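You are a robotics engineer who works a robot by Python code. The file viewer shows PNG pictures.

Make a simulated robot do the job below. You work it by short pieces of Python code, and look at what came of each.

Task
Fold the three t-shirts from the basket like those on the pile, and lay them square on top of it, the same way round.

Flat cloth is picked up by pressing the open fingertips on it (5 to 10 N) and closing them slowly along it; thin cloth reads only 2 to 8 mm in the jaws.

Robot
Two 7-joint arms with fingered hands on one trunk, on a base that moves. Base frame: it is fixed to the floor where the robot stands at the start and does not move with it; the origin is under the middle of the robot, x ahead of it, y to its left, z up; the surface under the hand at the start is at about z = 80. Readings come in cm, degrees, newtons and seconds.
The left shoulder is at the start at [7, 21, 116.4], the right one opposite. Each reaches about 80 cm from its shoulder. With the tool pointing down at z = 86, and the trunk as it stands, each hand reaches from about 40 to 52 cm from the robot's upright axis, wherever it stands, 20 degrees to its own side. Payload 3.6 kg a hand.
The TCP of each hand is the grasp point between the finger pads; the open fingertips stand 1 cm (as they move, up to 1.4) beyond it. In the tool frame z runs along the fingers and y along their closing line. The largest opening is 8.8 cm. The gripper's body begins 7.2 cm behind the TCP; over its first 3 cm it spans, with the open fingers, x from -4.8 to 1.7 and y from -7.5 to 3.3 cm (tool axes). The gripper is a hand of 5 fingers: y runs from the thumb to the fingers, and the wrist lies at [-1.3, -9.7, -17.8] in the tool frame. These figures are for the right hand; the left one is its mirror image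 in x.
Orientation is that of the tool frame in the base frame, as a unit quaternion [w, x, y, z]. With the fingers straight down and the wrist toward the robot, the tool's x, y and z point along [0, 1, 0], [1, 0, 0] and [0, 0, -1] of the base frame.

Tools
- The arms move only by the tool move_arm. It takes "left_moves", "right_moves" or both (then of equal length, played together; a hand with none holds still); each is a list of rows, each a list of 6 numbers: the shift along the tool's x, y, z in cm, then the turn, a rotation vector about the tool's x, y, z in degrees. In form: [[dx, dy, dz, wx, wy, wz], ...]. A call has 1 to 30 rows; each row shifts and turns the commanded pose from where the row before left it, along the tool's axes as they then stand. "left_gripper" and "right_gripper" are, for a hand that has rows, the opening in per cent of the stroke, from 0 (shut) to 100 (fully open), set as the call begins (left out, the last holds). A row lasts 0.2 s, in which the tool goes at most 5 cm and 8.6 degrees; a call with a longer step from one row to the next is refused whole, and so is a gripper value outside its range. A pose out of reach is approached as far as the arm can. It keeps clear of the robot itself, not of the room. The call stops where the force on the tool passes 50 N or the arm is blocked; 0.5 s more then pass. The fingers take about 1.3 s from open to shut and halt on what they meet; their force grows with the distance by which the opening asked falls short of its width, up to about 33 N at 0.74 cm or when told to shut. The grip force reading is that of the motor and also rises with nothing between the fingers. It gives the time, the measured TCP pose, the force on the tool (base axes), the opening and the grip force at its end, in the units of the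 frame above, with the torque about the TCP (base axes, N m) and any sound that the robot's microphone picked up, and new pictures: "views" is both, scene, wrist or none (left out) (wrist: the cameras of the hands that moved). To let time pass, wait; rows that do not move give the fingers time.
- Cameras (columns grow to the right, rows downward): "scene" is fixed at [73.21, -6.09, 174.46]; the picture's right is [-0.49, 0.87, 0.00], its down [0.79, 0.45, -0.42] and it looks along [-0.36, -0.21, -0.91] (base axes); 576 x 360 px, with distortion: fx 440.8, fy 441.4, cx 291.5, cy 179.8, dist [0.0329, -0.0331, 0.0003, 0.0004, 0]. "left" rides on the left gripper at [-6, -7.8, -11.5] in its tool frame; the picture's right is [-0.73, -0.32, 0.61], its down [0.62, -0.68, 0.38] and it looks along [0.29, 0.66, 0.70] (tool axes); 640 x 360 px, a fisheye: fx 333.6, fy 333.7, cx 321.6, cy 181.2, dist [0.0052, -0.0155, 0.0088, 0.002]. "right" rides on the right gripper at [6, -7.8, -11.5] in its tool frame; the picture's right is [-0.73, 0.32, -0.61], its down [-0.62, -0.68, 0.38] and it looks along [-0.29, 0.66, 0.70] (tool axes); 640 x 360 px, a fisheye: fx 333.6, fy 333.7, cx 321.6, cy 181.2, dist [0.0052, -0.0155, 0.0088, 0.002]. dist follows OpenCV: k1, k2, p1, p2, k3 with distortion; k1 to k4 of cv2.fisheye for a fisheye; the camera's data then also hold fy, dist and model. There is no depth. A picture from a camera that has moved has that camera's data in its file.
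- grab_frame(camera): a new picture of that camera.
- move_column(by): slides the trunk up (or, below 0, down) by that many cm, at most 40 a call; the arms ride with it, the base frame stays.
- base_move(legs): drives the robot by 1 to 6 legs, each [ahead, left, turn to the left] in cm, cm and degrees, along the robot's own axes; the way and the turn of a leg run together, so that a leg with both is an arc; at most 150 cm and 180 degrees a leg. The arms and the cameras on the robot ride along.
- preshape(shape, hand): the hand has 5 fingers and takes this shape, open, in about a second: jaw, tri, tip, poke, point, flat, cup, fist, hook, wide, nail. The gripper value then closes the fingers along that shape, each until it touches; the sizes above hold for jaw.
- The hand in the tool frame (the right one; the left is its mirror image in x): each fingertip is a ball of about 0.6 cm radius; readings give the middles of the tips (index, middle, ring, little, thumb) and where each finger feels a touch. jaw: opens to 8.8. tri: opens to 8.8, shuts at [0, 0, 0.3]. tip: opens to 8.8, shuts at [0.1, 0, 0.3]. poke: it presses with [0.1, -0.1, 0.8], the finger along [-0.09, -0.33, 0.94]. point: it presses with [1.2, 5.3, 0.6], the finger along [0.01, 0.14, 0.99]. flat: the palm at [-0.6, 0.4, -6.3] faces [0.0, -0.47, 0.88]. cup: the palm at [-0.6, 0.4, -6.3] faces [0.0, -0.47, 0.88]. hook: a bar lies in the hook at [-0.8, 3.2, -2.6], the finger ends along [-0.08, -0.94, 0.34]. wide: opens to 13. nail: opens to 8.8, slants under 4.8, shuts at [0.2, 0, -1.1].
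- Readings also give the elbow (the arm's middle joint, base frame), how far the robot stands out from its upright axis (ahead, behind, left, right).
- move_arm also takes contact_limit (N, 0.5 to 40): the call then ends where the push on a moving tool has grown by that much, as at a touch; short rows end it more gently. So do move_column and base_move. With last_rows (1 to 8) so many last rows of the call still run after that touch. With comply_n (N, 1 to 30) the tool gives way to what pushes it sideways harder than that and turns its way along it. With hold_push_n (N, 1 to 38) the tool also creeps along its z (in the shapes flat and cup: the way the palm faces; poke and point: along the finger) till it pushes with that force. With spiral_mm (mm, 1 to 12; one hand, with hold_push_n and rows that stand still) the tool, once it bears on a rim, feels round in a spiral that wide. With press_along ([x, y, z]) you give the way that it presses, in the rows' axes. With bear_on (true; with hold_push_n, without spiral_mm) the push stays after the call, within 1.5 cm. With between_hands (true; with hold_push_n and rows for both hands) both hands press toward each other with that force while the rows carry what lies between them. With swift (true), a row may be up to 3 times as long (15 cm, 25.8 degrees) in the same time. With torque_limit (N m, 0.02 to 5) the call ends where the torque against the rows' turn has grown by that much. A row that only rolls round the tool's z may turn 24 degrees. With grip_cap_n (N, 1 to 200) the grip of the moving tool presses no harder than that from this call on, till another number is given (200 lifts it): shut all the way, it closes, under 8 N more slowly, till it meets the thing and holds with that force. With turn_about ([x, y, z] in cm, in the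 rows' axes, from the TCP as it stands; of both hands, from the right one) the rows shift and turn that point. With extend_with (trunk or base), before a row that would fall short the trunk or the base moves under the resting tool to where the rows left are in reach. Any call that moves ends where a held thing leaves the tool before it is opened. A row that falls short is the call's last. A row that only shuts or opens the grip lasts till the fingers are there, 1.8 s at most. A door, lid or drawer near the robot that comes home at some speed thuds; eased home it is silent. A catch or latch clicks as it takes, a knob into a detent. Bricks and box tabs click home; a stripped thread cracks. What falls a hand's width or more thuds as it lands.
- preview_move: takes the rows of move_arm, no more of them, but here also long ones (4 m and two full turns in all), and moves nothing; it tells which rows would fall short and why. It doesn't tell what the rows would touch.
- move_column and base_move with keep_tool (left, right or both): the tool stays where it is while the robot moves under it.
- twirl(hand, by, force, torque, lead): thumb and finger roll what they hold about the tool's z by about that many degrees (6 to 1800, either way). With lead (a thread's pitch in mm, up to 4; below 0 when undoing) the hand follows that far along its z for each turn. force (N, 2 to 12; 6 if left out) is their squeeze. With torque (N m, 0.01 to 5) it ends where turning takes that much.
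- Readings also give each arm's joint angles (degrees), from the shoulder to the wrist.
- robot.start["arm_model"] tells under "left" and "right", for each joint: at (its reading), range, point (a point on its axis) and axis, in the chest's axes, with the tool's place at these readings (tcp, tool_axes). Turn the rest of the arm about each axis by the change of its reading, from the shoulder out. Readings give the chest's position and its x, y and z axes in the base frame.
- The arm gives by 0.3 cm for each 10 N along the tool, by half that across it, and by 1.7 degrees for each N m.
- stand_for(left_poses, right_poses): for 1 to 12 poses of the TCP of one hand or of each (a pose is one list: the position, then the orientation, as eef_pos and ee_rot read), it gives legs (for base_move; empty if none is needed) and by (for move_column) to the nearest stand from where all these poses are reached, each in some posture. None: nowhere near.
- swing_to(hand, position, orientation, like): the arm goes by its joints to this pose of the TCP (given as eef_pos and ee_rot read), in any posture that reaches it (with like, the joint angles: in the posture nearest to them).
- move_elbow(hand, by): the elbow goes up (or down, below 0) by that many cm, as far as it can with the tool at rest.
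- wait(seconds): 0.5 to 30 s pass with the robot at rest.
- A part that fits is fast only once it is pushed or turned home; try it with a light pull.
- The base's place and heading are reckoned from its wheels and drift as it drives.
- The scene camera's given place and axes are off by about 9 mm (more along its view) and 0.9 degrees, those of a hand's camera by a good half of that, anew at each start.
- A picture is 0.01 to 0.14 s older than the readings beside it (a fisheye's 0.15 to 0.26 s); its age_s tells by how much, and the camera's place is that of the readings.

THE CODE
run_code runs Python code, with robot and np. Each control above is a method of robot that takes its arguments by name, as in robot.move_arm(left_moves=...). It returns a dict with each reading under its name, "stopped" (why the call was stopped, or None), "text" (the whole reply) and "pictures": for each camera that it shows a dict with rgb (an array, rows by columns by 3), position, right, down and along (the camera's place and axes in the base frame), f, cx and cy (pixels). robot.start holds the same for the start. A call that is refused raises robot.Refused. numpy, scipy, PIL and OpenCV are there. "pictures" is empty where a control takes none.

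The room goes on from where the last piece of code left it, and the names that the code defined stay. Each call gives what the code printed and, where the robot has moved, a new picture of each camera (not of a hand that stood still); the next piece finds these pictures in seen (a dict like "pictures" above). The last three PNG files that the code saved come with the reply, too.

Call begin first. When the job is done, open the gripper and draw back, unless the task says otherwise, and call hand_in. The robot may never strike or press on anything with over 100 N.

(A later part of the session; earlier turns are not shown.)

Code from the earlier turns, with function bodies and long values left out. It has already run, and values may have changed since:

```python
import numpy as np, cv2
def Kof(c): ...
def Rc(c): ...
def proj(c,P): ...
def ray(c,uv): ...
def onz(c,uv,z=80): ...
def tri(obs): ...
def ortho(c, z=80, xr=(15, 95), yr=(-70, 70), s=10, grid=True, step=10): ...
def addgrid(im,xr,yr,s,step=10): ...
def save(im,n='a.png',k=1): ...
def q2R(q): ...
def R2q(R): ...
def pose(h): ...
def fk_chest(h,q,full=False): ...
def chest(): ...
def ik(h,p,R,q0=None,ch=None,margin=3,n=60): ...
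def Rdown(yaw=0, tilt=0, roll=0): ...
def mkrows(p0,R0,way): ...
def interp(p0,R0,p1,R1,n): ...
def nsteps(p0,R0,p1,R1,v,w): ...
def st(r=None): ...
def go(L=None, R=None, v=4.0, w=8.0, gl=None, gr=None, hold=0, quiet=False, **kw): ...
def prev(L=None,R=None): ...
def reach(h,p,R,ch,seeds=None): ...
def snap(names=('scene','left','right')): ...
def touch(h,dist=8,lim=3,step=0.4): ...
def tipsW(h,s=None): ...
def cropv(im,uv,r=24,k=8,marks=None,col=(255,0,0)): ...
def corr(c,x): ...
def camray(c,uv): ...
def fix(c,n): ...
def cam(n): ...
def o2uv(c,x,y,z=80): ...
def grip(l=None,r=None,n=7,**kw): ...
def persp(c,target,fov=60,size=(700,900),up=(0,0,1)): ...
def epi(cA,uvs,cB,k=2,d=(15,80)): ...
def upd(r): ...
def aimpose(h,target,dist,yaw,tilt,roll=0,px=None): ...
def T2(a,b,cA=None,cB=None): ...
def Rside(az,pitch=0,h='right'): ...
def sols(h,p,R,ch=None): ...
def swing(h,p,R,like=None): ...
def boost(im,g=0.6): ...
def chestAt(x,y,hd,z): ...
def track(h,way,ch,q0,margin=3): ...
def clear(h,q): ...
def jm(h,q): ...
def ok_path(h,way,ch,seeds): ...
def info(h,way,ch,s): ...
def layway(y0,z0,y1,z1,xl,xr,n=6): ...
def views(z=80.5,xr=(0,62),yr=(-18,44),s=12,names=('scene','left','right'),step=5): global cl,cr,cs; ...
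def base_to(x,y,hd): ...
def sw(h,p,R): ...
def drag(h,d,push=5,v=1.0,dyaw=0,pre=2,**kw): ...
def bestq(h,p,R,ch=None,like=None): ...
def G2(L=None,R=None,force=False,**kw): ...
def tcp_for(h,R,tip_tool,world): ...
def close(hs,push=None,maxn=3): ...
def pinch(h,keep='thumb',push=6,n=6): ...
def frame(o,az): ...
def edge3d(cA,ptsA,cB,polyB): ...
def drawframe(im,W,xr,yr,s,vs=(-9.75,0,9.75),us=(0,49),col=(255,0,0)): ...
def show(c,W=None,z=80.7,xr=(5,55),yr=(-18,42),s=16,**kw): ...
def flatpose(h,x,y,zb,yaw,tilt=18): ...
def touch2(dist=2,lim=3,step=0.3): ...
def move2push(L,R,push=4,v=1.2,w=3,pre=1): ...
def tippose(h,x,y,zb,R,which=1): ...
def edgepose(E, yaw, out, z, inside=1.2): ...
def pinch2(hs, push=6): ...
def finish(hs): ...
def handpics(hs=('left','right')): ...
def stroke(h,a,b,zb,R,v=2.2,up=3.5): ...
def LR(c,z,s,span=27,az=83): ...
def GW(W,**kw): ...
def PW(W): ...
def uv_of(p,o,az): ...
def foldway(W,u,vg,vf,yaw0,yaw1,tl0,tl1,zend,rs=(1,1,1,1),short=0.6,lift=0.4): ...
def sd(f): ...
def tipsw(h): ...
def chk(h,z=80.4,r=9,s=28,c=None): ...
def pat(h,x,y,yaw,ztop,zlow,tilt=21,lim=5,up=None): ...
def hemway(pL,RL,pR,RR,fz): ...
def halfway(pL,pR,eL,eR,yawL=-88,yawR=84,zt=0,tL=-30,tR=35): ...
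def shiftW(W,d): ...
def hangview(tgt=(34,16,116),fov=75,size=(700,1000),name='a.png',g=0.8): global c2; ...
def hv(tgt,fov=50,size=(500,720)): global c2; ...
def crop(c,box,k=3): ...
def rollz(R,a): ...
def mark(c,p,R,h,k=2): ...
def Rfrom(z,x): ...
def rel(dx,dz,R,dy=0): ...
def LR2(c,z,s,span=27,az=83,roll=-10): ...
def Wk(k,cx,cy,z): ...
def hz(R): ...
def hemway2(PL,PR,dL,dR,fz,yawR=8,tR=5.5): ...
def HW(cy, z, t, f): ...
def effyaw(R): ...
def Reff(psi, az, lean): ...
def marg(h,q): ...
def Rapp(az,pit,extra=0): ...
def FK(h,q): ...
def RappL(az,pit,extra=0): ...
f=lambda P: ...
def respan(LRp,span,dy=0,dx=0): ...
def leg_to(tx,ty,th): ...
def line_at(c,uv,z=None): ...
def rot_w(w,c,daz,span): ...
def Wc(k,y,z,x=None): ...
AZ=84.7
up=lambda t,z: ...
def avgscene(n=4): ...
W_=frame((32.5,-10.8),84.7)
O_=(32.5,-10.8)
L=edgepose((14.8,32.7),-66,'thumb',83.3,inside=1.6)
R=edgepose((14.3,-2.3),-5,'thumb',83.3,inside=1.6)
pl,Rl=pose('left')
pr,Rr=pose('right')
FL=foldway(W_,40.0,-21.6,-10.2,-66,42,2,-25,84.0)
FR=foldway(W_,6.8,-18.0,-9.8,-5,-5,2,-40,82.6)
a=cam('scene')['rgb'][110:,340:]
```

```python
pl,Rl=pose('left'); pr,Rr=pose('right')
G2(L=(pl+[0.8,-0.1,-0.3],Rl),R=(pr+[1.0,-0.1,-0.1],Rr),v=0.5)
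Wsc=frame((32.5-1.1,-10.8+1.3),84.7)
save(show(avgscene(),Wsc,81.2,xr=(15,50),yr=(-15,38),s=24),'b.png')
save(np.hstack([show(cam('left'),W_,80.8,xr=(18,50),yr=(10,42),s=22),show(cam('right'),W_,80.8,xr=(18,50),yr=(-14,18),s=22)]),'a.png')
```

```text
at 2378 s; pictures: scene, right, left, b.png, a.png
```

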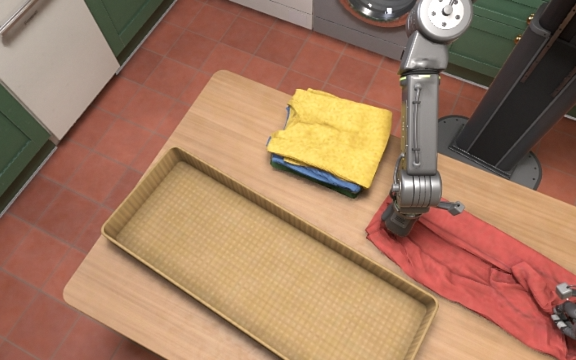

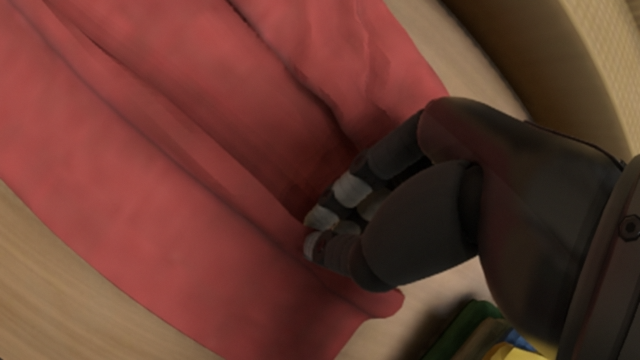

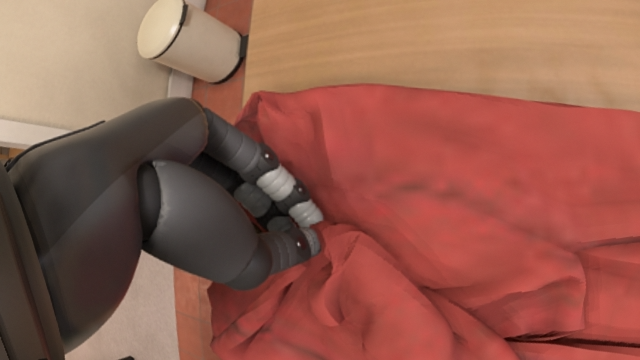

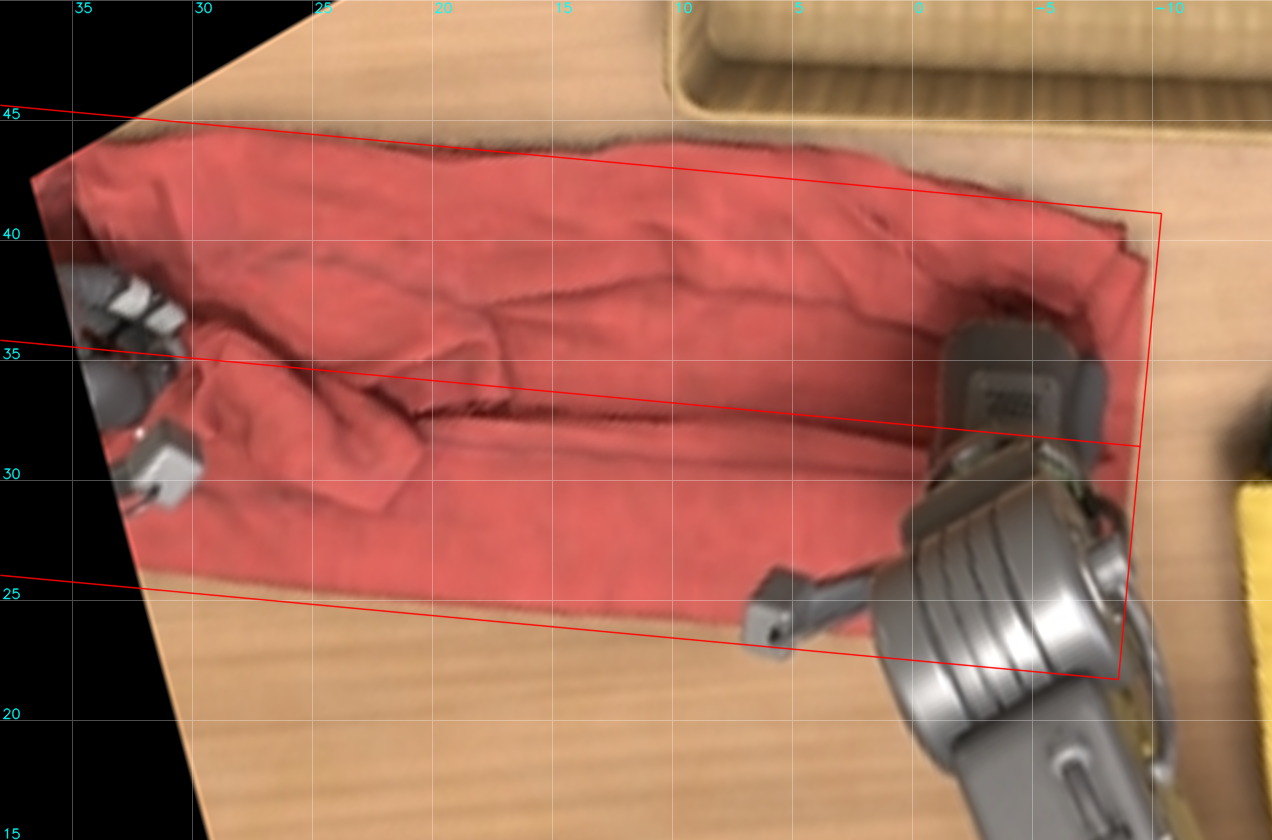

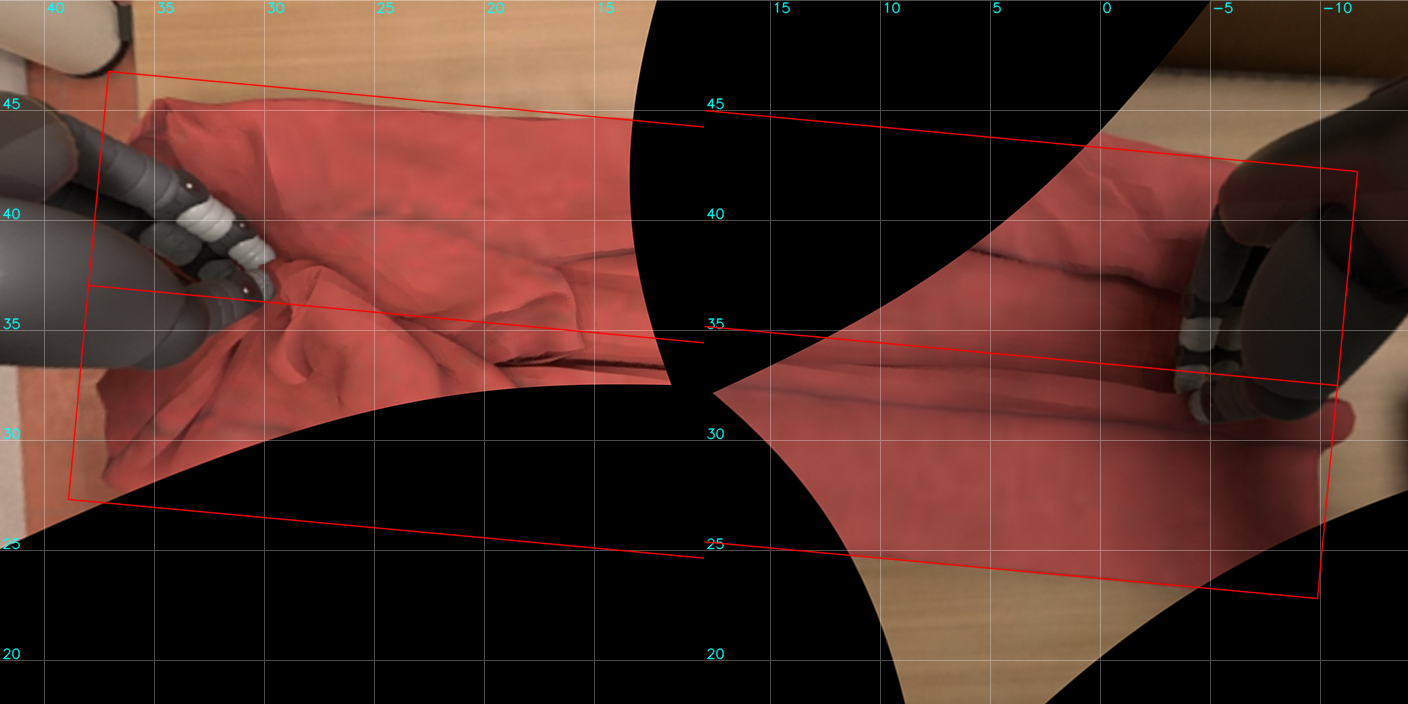

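```python
pl,Rl=pose('left'); pr,Rr=pose('right')
G2(L=(pl+[-0.5,0,-0.6],Rl),v=0.6)
grip(28,28,n=5)
pl,Rl=pose('left')
G2(L=[(pl-2.5*Rl[:,2],Rl)],R=[(pr-2.5*Rr[:,2],Rr)],v=1.0)
G2(L=[(pl-6*Rl[:,2]+[0,0,3],Rl),((33,33,97),Rdown(0,0)),((27,37,100),Rdown(-48,10))],R=[(pr-5*Rr[:,2]+[0,0,4],Rr),((30,-5,97),Rdown(10,-10)),((27,-8,100),Rdown(38,10))])
cl=cam('left'); cr=cam('right'); st()
save(np.hstack([show(cl,W_,81,xr=(15,50),yr=(-15,42),s=14),show(cr,W_,81,xr=(15,50),yr=(-15,42),s=14)]),'a.png')
save(show(avgscene(),Wsc,81.2,xr=(15,50),yr=(-15,38),s=24),'b.png')
```

```text
l p=[ 26.8  37.  100. ] z=[ 0.12 -0.13 -0.98] y=[ 0.67 -0.73  0.18] F=[0.3, 0.3, -0.4] w=2.46 g=0.0 q=[84, 83, -108, 116, 92, -23, -18]
r p=[ 27.1  -8.4 100.3] z=[ 0.13  0.11 -0.99] y=[0.78 0.6  0.17] F=[0.3, 0.1, -0.2] w=2.48 g=0.1 q=[92, 62, -115, 116, 57, -24, 30]
base [-21.28, 12.95, -4.9] chest [-20.97, 12.82, 128.17] t=2386.2 stopped=None
at 2386 s; pictures: scene, right, left, a.png, b.png
```

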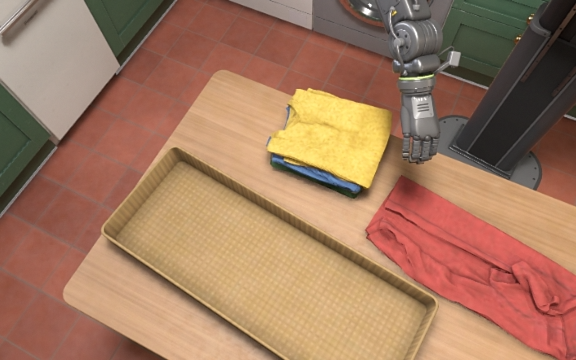

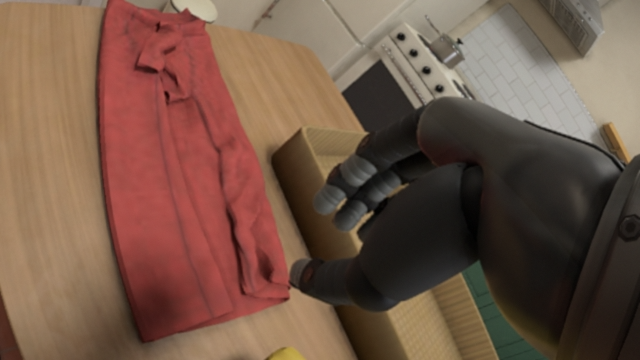

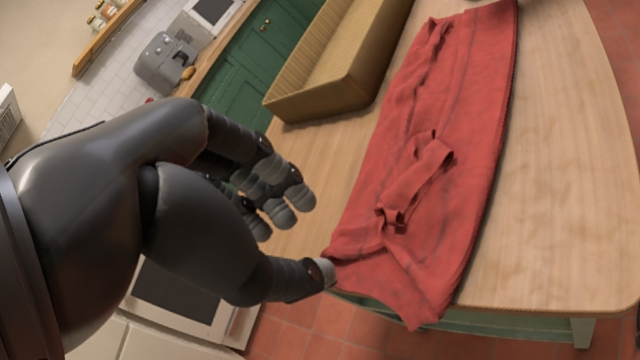

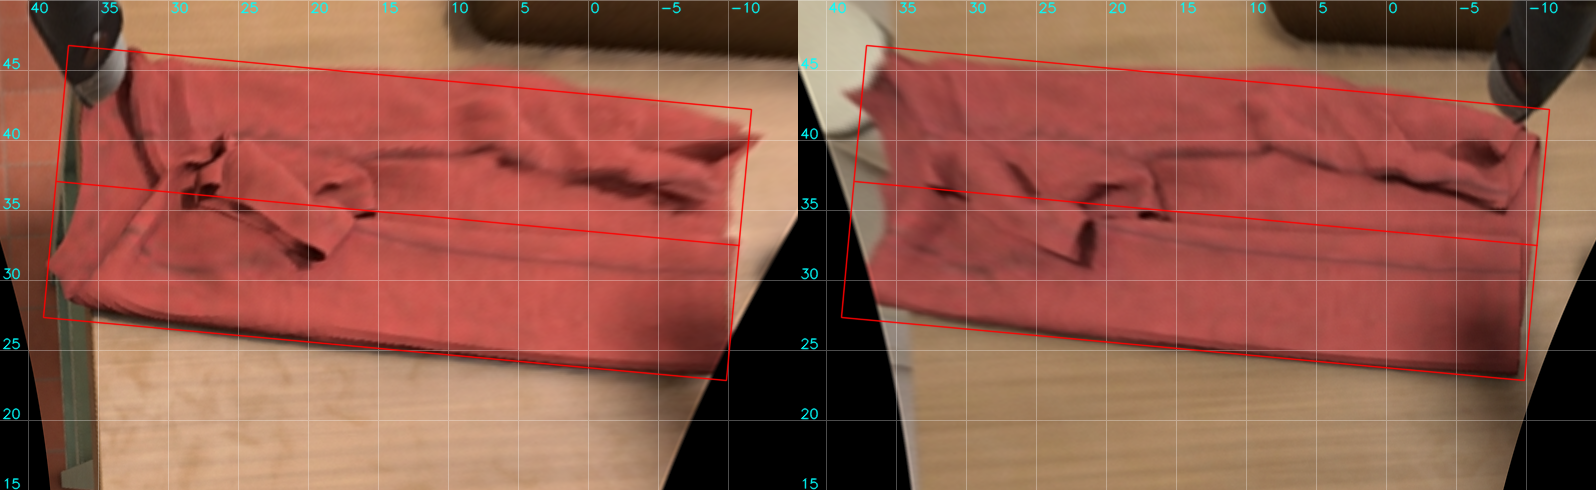

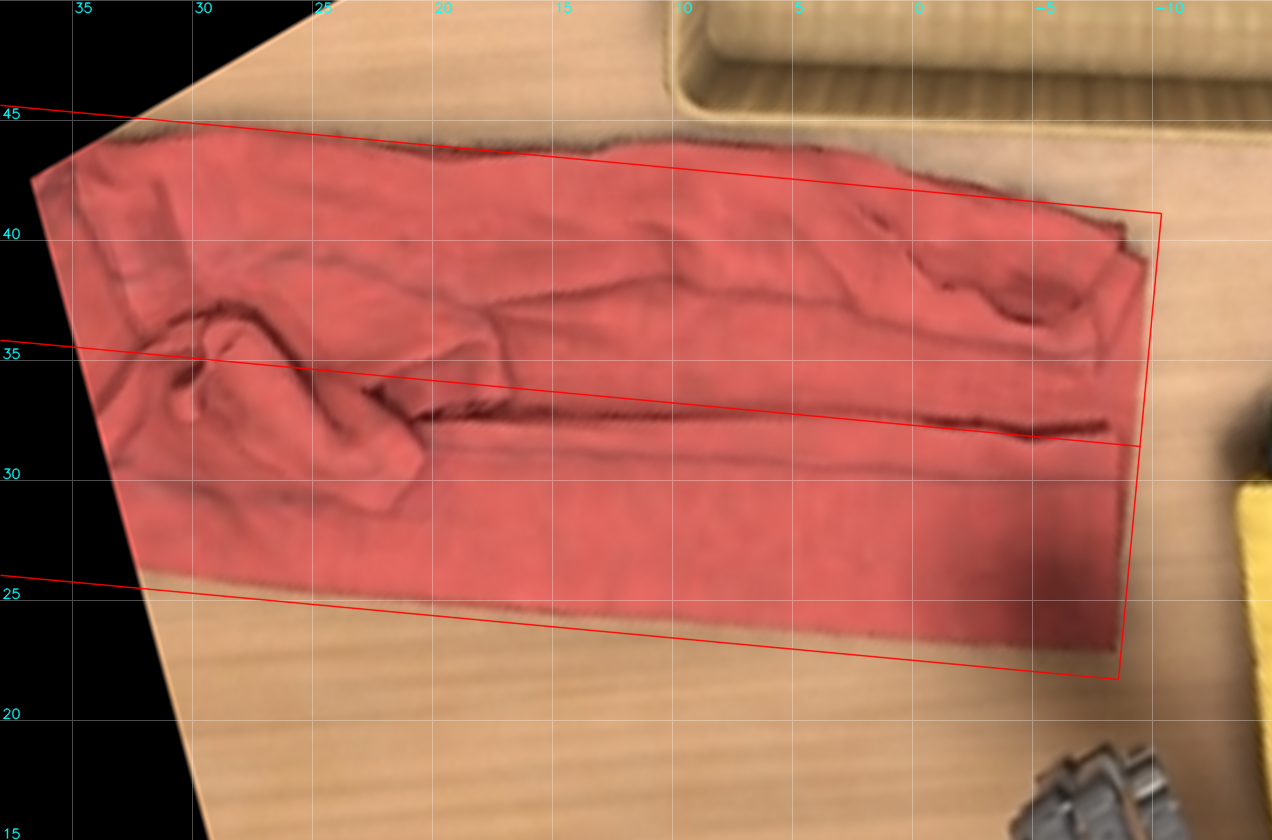

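```python
G2(R=[((27.5,10,89),Rdown(30,1.2)),((27.5,11,84),Rdown(30,1.2))],gr=20)
touch('right',dist=3.3,lim=4,step=0.3)
Rb=Rdown(-22,8)
G2(L=[((27.5,25,90),Rb),((27.8,24.3,85),Rb)],gl=0)
G2(L=((28.0,24.2,82.5),Rb),v=1,contact_limit=3)
G2(L=((34,22.3,82.7),Rb),v=0.9,contact_limit=3); a=cam('left')['rgb'][60:330,200:560]; st()
G2(L=((43,19.8,82.9),Rb),v=0.9,contact_limit=3); b=cam('left')['rgb'][60:330,200:560]; st()
G2(L=[((43,20,88),Rb),((29,36,97),Rdown(-48,10))])
cl=cam('left')
save(show(cl,W_,81.3,xr=(18,50),yr=(5,42),s=22),'a.png')
save(boost(np.hstack([a,b]),.6),'b.png',2.1)
```

```text
l p=[34.1 22.2 82.6] z=[ 0.12 -0.05 -0.99] y=[ 0.92 -0.37  0.13] F=[-0.7, -1.3, 0.2] w=0.02 g=12.0 q=[55, 41, -95, 91, 12, -37, 74]
r p=[27.6 11.1 81.4] z=[ 0.02  0.01 -1.  ] y=[0.86 0.5  0.02] F=[-0.4, -0.3, 2.1] w=1.74 g=0.0 q=[60, 20, -105, 86, 22, -42, 65]
base [-21.27, 12.95, -4.9] chest [-20.93, 12.83, 127.98] t=2399.4 stopped=None
l p=[43.1 19.9 83. ] z=[ 0.13 -0.05 -0.99] y=[ 0.92 -0.37  0.14] F=[-0.4, 0.0, 0.4] w=0.02 g=12.1 q=[62, 28, -99, 66, 27, -26, 64]
r p=[27.6 11.1 81.3] z=[ 0.02  0.01 -1.  ] y=[0.86 0.5  0.02] F=[0.3, 0.1, 1.3] w=0.92 g=0.5 q=[60, 20, -105, 86, 22, -42, 65]
base [-21.27, 12.95, -4.9] chest [-20.87, 12.97, 127.98] t=2404.2 stopped=None
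at 2408 s; pictures: scene, right, left, a.png, b.png
```

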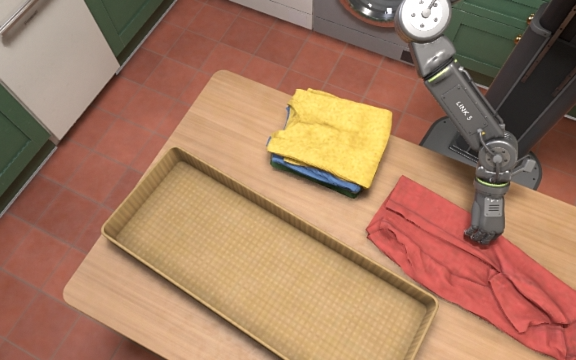

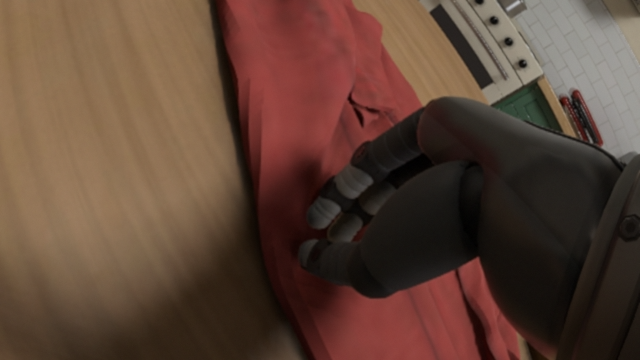

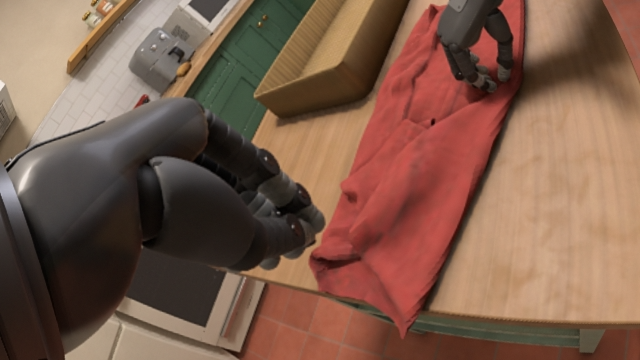

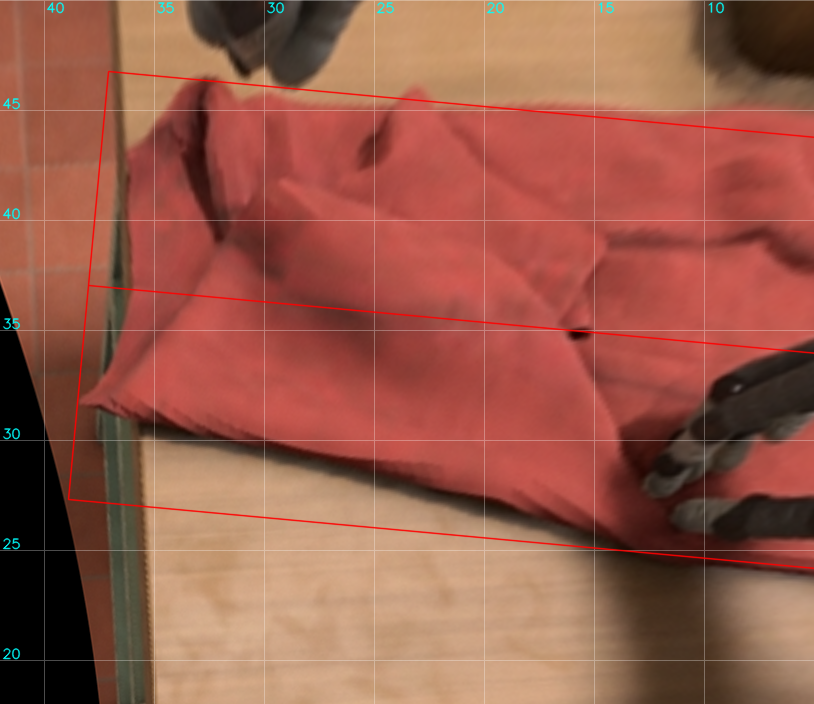

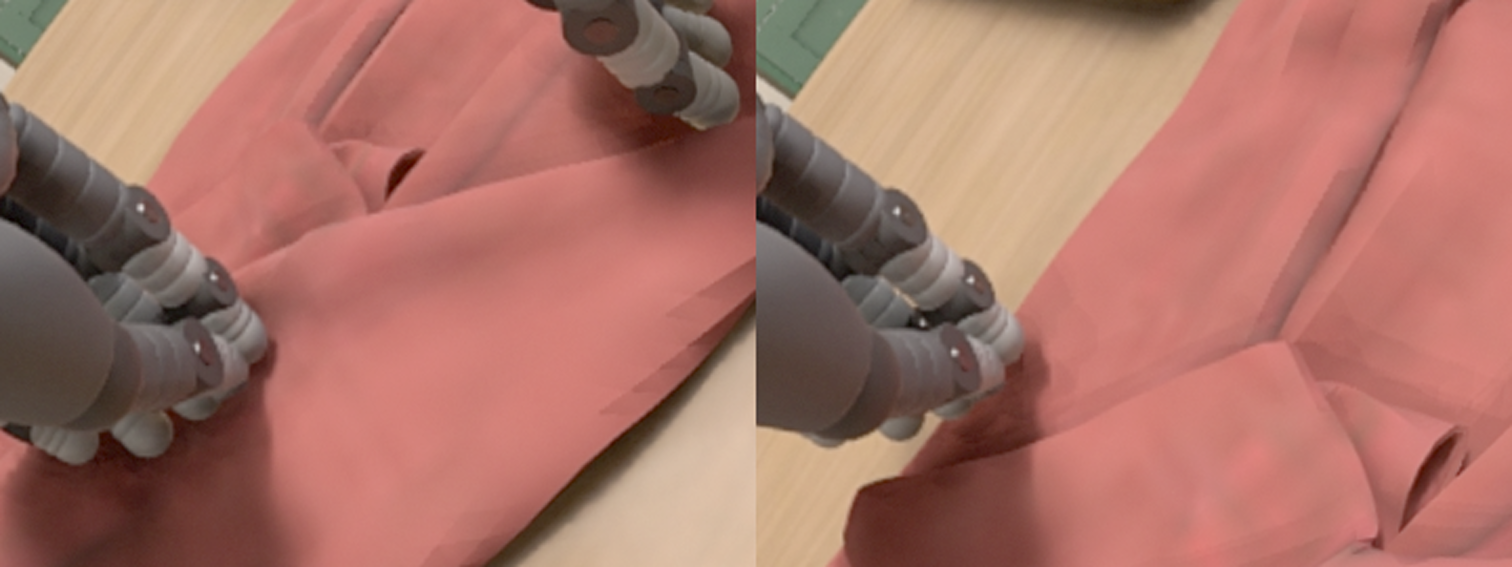

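```python
Rb=Rdown(-15,5)
G2(L=[((34,28.3,88),Rb)])
G2(L=((34,28.3,82.2),Rb),v=1,contact_limit=2); st()
G2(L=((31,28.6,82.1),Rb),v=0.6,contact_limit=3); a=cam('left')['rgb'][60:330,200:560]; sa=cam('scene')['rgb'][220:,450:]
G2(L=((28.6,28.9,82.1),Rb),v=0.6,contact_limit=3); b=cam('left')['rgb'][60:330,200:560]; st()
G2(L=[((28.6,28.9,87),Rb),((29,36,97),Rdown(-48,10))])
cl=cam('left')
save(show(cl,W_,81.3,xr=(18,50),yr=(5,42),s=22),'a.png')
save(boost(np.hstack([a,b]),.6),'b.png',2.1)
```

```text
l p=[34.2 28.4 82.3] z=[ 0.08 -0.03 -1.  ] y=[ 0.96 -0.26  0.09] F=[-0.7, 0.0, 0.3] w=0.02 g=12.1 q=[58, 48, -99, 93, 14, -38, 78]
r p=[27.5 11.1 81.5] z=[ 0.02  0.01 -1.  ] y=[0.86 0.5  0.02] F=[0.2, 1.0, 1.3] w=0.92 g=0.5 q=[61, 20, -105, 88, 23, -42, 65]
base [-21.27, 12.95, -4.9] chest [-20.96, 12.9, 127.39] t=2413.3 stopped=None
l p=[28.6 28.7 81.9] z=[ 0.09 -0.02 -1.  ] y=[ 0.96 -0.26  0.09] F=[1.3, 0.3, 0.5] w=0.02 g=12.2 q=[54, 53, -99, 104, 6, -44, 84]
r p=[27.5 11.1 81.5] z=[ 0.02  0.01 -1.  ] y=[0.86 0.5  0.02] F=[-0.3, -0.3, 2.3] w=0.92 g=0.8 q=[61, 21, -105, 88, 23, -42, 65]
base [-21.27, 12.95, -4.9] chest [-21.01, 12.89, 127.15] t=2417.2 stopped=None
at 2420 s; pictures: scene, a.png, b.png
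```

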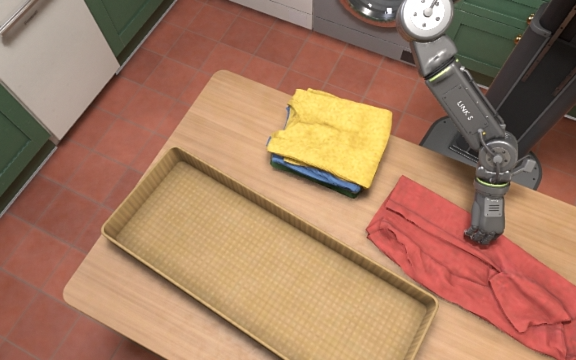

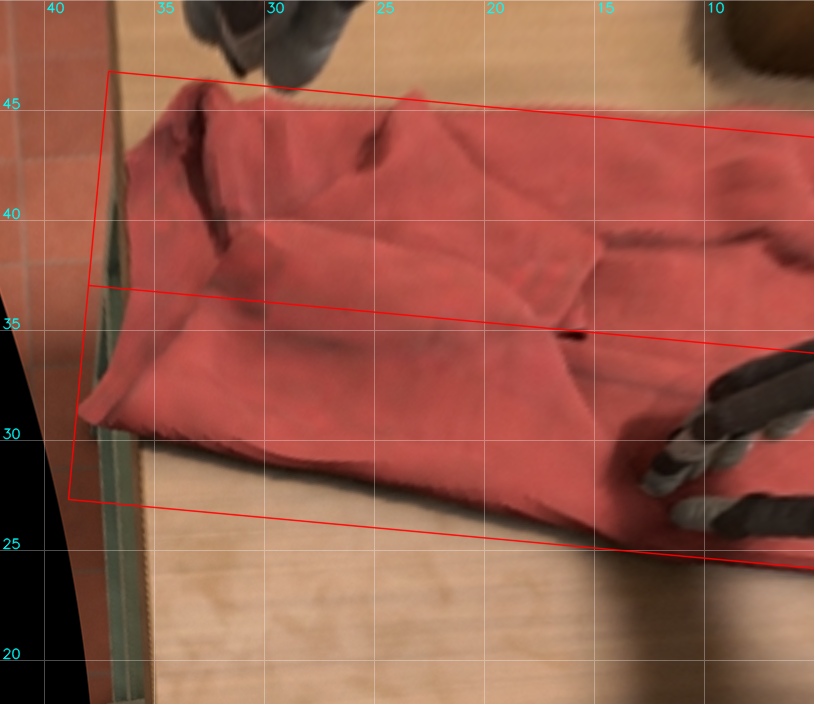

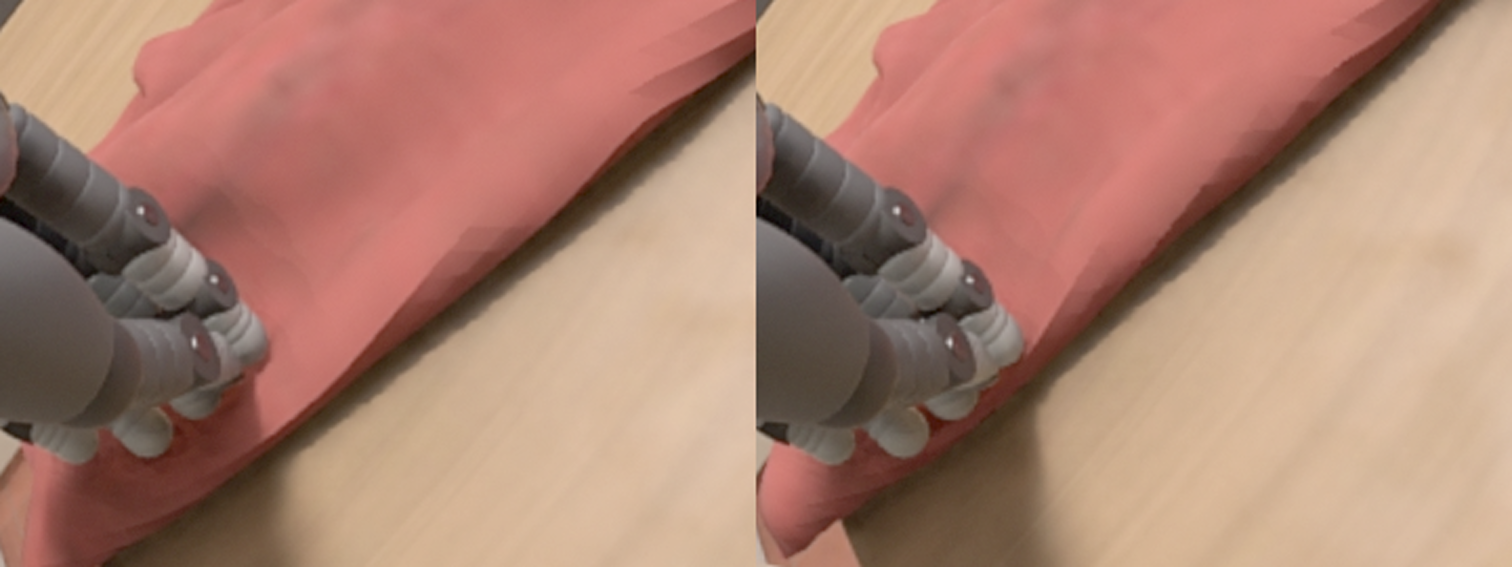

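```python
pr,Rr=pose('right')
G2(R=[(pr+[0,0,1.5],Rr)],gr=25,v=0.6)
G2(R=[(pr+[0,0,10],Rr)],v=2.5)
base_to(-15,14,-3); r=upd(robot.move_column(by=-3)); st()
PLn=(np.array([43.2,31.2,81.3]),Rdown(-85,1.2)); PRn=(np.array([32.8,28.5,81.3]),Rdown(55,1.2))
print(prev(L=[up(PLn,90),PLn],R=[up(PRn,90),PRn,(PRn[0]+[-6,0.5,0],PRn[1])]).split('\n')[0:3])
```

```text
l p=[34.4 38.9 94. ] z=[ 0.12 -0.13 -0.99] y=[ 0.68 -0.71  0.17] F=[0.1, -0.2, -0.1] w=0.02 g=12.2 q=[101, 73, -133, 109, 102, -12, -24]
r p=[33.5 14.  88.7] z=[ 0.02  0.01 -1.  ] y=[0.85 0.53 0.02] F=[0.6, 1.0, -0.4] w=2.10 g=0.1 q=[70, 25, -102, 101, 32, -51, 63]
base [-15.06, 14.12, -2.9] chest [-14.84, 13.93, 125.91] t=2426.3 stopped=None
Traceback (most recent call last):
  File "code448", line 6, in <module>
    print(prev(L=[up(PLn,90),PLn],R=[up(PRn,90),PRn,(PRn[0]+[-6,0.5,0],PRn[1])]).split('\n')[0:3])
          ~~~~^^^^^^^^^^^^^^^^^^^^^^^^^^^^^^^^^^^^^^^^^^^^^^^^^^^^^^^^^^^^^^^^^^
Refused: give rows for one hand, or as many for the one as for the other
at 2426 s; pictures: scene, right, left
```

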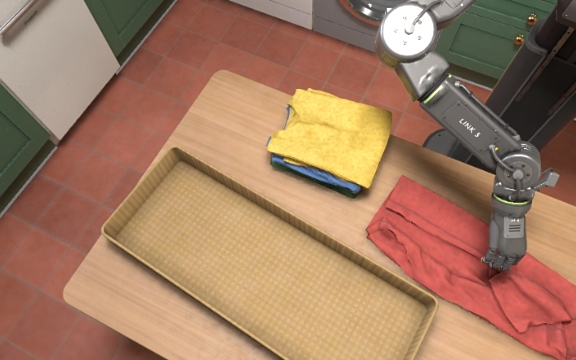

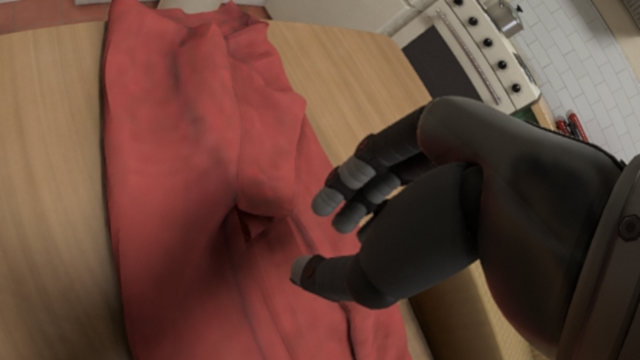

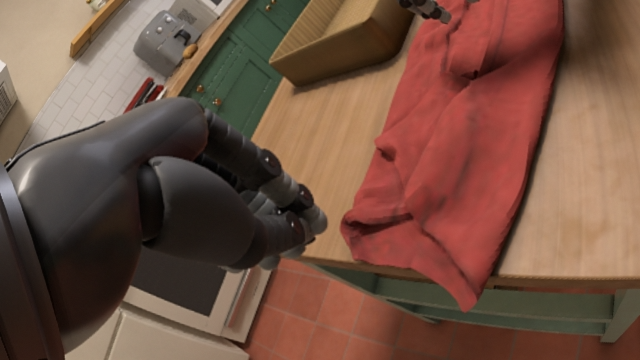

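```python
PRn=(np.array([33.0,28.8,81.3]),Rdown(60,1.2))
print(prev(L=[up(PLn,90),PLn,PLn],R=[up(PRn,90),PRn,(PRn[0]+[-6,0.5,0],PRn[1])]).split('\n')[0:3])
G2(L=[up(PLn,92),up(PLn,84.5)],gl=20)
touch('left',dist=3.6,lim=5,step=0.3)
G2(R=[up(PRn,89),up(PRn,84)],gr=0,v=3)
touch('right',dist=3.0,lim=1.5,step=0.2); st()
save(np.vstack([boost(cam('left')['rgb'],.7),boost(cam('right')['rgb'],.7)]),'b.png',1.5)
```

```text
['every row is in reach', 'left fingertips at the last pose, as now bent (base frame): [[42.6, 30.6, 81.1], [44.1, 31.0, 81.2], [45.5, 31.1, 81.5], [46.7, 31.0, 82.5], [43.2, 30.7, 81.5]]', 'right fingertips at the last pose, as now bent (base frame): [[27.5, 30.9, 80.8], [28.7, 30.2, 80.8], [30.0, 29.5, 81.1], [31.1, 29.0, 82.1], [26.2, 27.6, 80.7]]']
l p=[43.2 31.2 81.4] z=[ 0.   -0.02 -1.  ] y=[ 0.09 -1.    0.02] F=[-1.0, -0.5, 2.1] w=0.62 g=0.9 q=[67, 31, -102, 46, 138, -51, -94]
r p=[33.1 28.8 81.5] z=[ 0.01  0.02 -1.  ] y=[0.5  0.86 0.02] F=[-0.9, -0.2, 0.4] w=0.00 g=12.1 q=[59, -2, -98, 64, 54, -34, 16]
base [-15.07, 14.12, -2.9] chest [-14.9, 13.97, 125.73] t=2437.0 stopped=stopped in row 14 (right hand): the force on the tool changed by as much as was asked; the commanded pose now lies on the row's line, as far along as the tool got
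at 2437 s; pictures: scene, right, left, b.png
```

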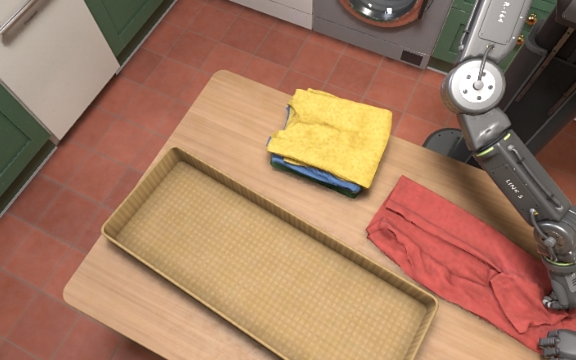

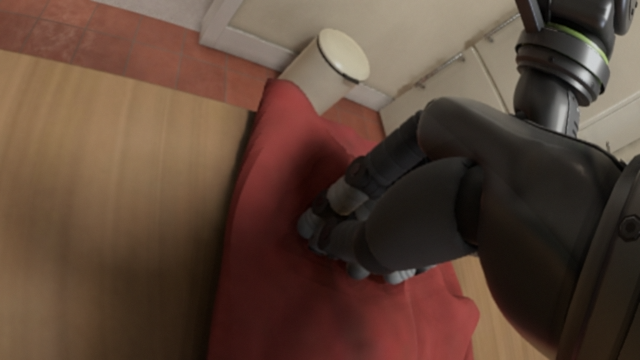

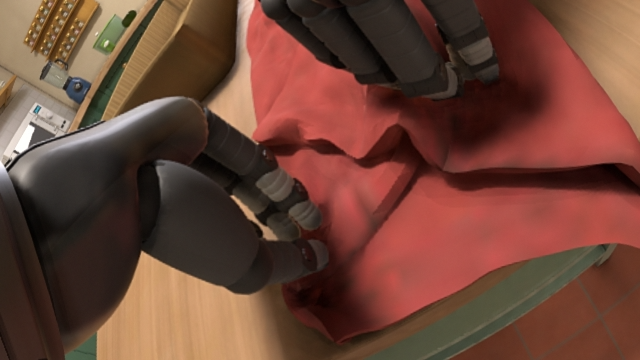

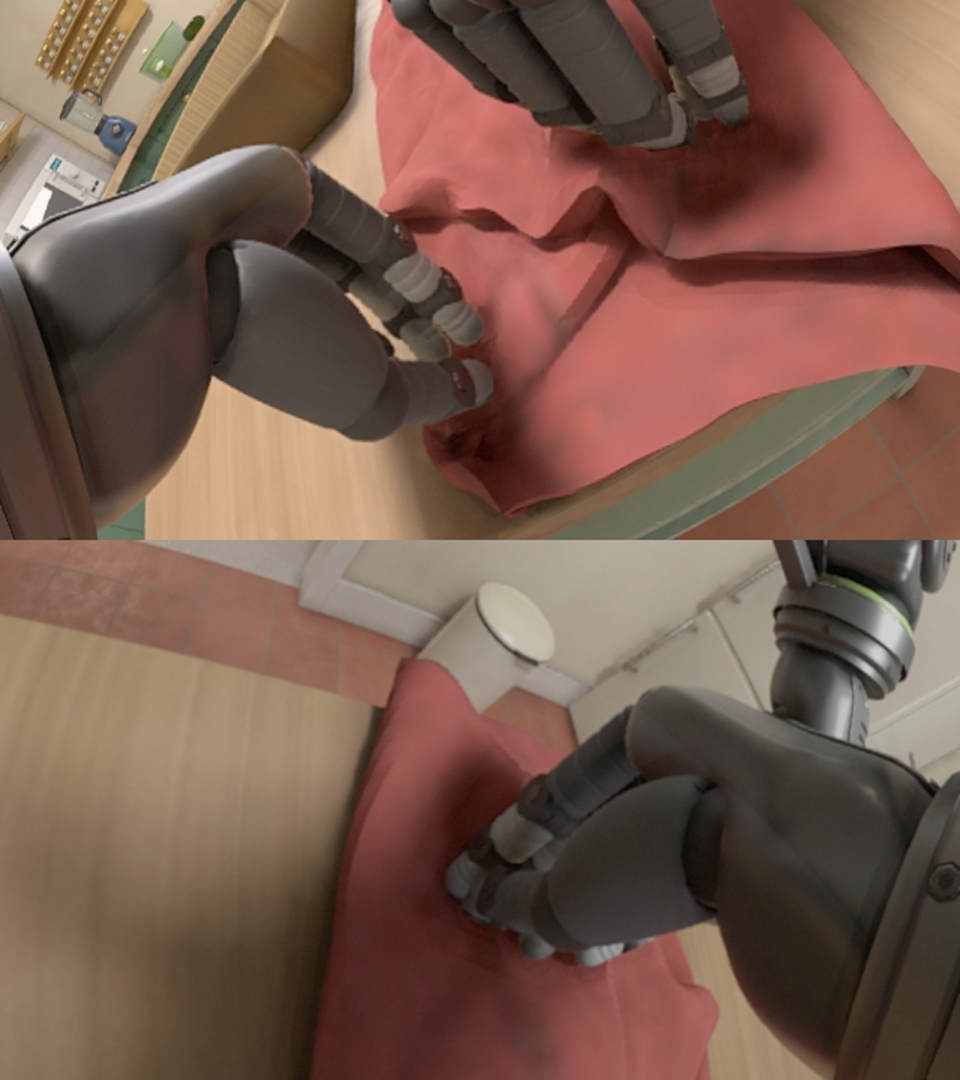

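```python
upd(robot.move_arm(left_moves=[[0,0,0.13,0,0,0],[0.]*6,[0.]*6]))
drag('right',(-3.0,0.3),push=1.5,v=0.4,pre=1); st()
save(np.vstack([boost(cam('left')['rgb'],.7),boost(cam('right')['rgb'],.7)]),'b.png',1.5)
save(show(cam('right'),W_,81.0,xr=(18,45),yr=(15,42),s=26),'a.png')
```

```text
l p=[43.2 31.2 81.4] z=[ 0.   -0.02 -1.  ] y=[ 0.09 -1.    0.02] F=[0.9, -0.9, 2.5] w=0.55 g=0.5 q=[66, 31, -102, 46, 138, -51, -94]
r p=[30.1 29.  81.3] z=[ 0.01  0.02 -1.  ] y=[0.5  0.86 0.02] F=[1.1, -0.4, 2.0] w=0.00 g=11.8 q=[57, 1, -98, 72, 44, -37, 25]
base [-15.06, 14.12, -2.9] chest [-14.89, 13.96, 125.74] t=2440.4 stopped=None
at 2440 s; pictures: scene, right, b.png, a.png
```

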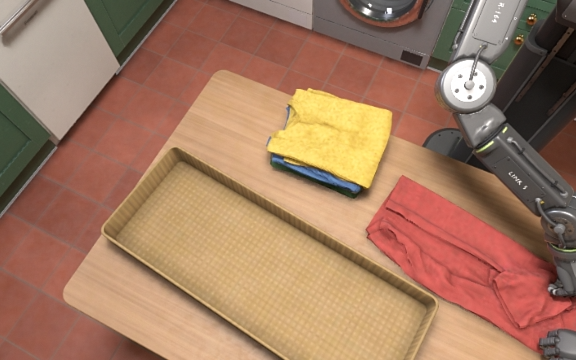

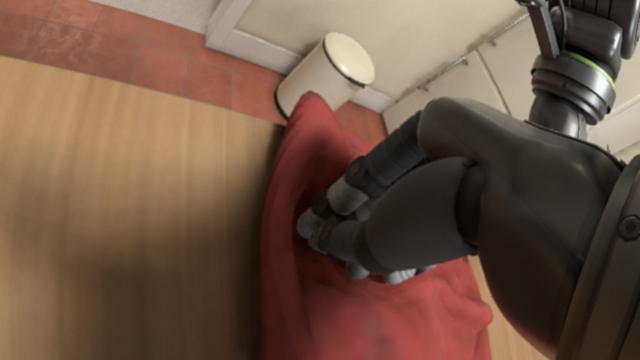

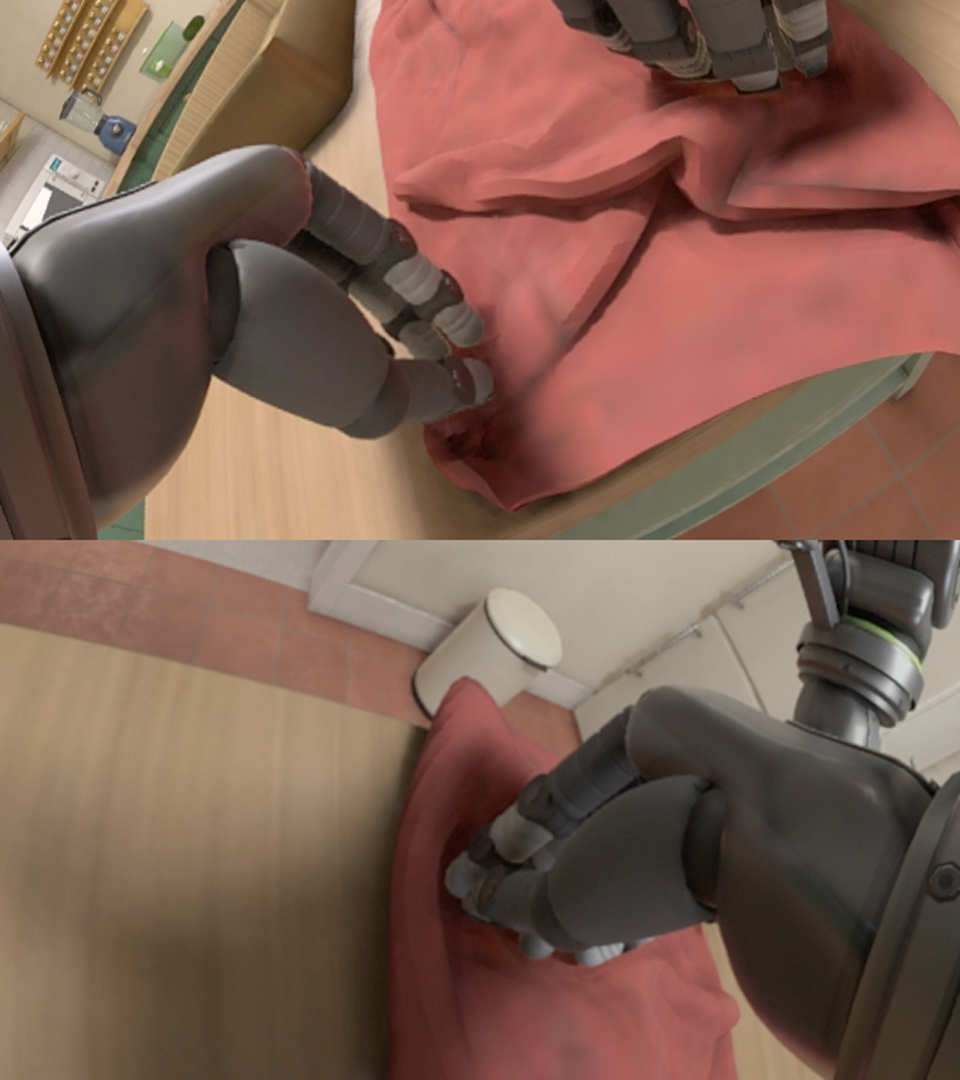

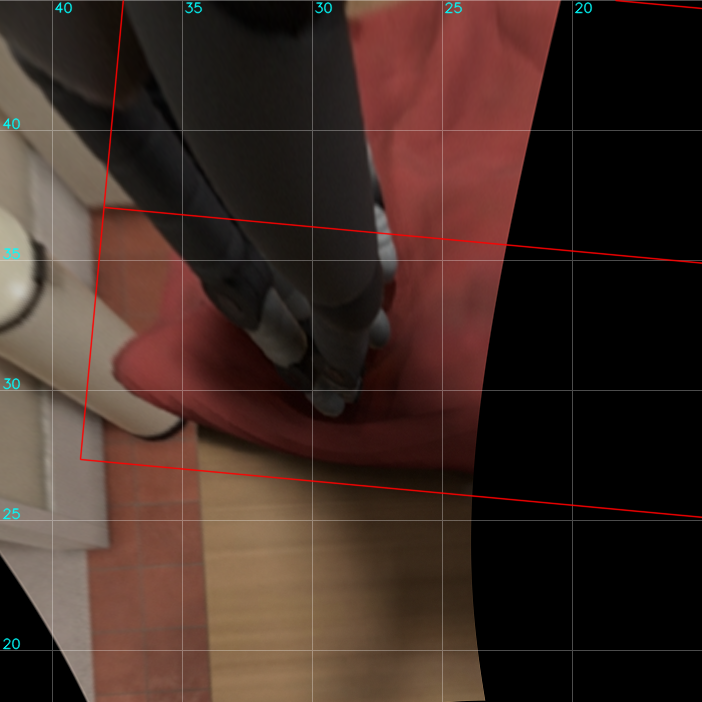

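```python
drag('right',(-1.0,0.1),push=1.5,v=0.4,pre=0)
pr,Rr=pose('right')
G2(R=[(pr+[0,0,2.8],Rr),((31.8,31.6,84),Rr)],v=1.2)
im0=show(cam('right'),W_,81.0,xr=(20,45),yr=(17,42),s=26)
touch('right',dist=3.0,lim=1.5,step=0.2)
drag('right',(-2.2,0.2),push=1.5,v=0.4,pre=1); st()
pr,Rr=pose('right')
G2(R=[(pr+[0,0,3],Rr)],v=1); G2(R=[((27,16,93),Rdown(55,8))])
save(np.hstack([im0,show(cam('right'),W_,81.0,xr=(20,45),yr=(17,42),s=26)]),'a.png')
save(np.vstack([boost(cam('left')['rgb'],.7),boost(cam('right')['rgb'],.7)]),'b.png',1.5)
```

```text
l p=[43.2 31.1 81.4] z=[ 0.   -0.02 -1.  ] y=[ 0.09 -1.    0.02] F=[-0.3, -0.2, 1.4] w=0.55 g=0.9 q=[67, 31, -102, 46, 138, -51, -94]
r p=[29.6 32.  81.3] z=[ 0.01  0.02 -1.  ] y=[0.5  0.86 0.02] F=[0.8, -0.3, 0.9] w=0.00 g=12.3 q=[54, -4, -94, 67, 43, -39, 22]
base [-15.06, 14.12, -2.9] chest [-14.89, 13.98, 125.75] t=2449.7 stopped=None
at 2454 s; pictures: scene, right, a.png, b.png
```

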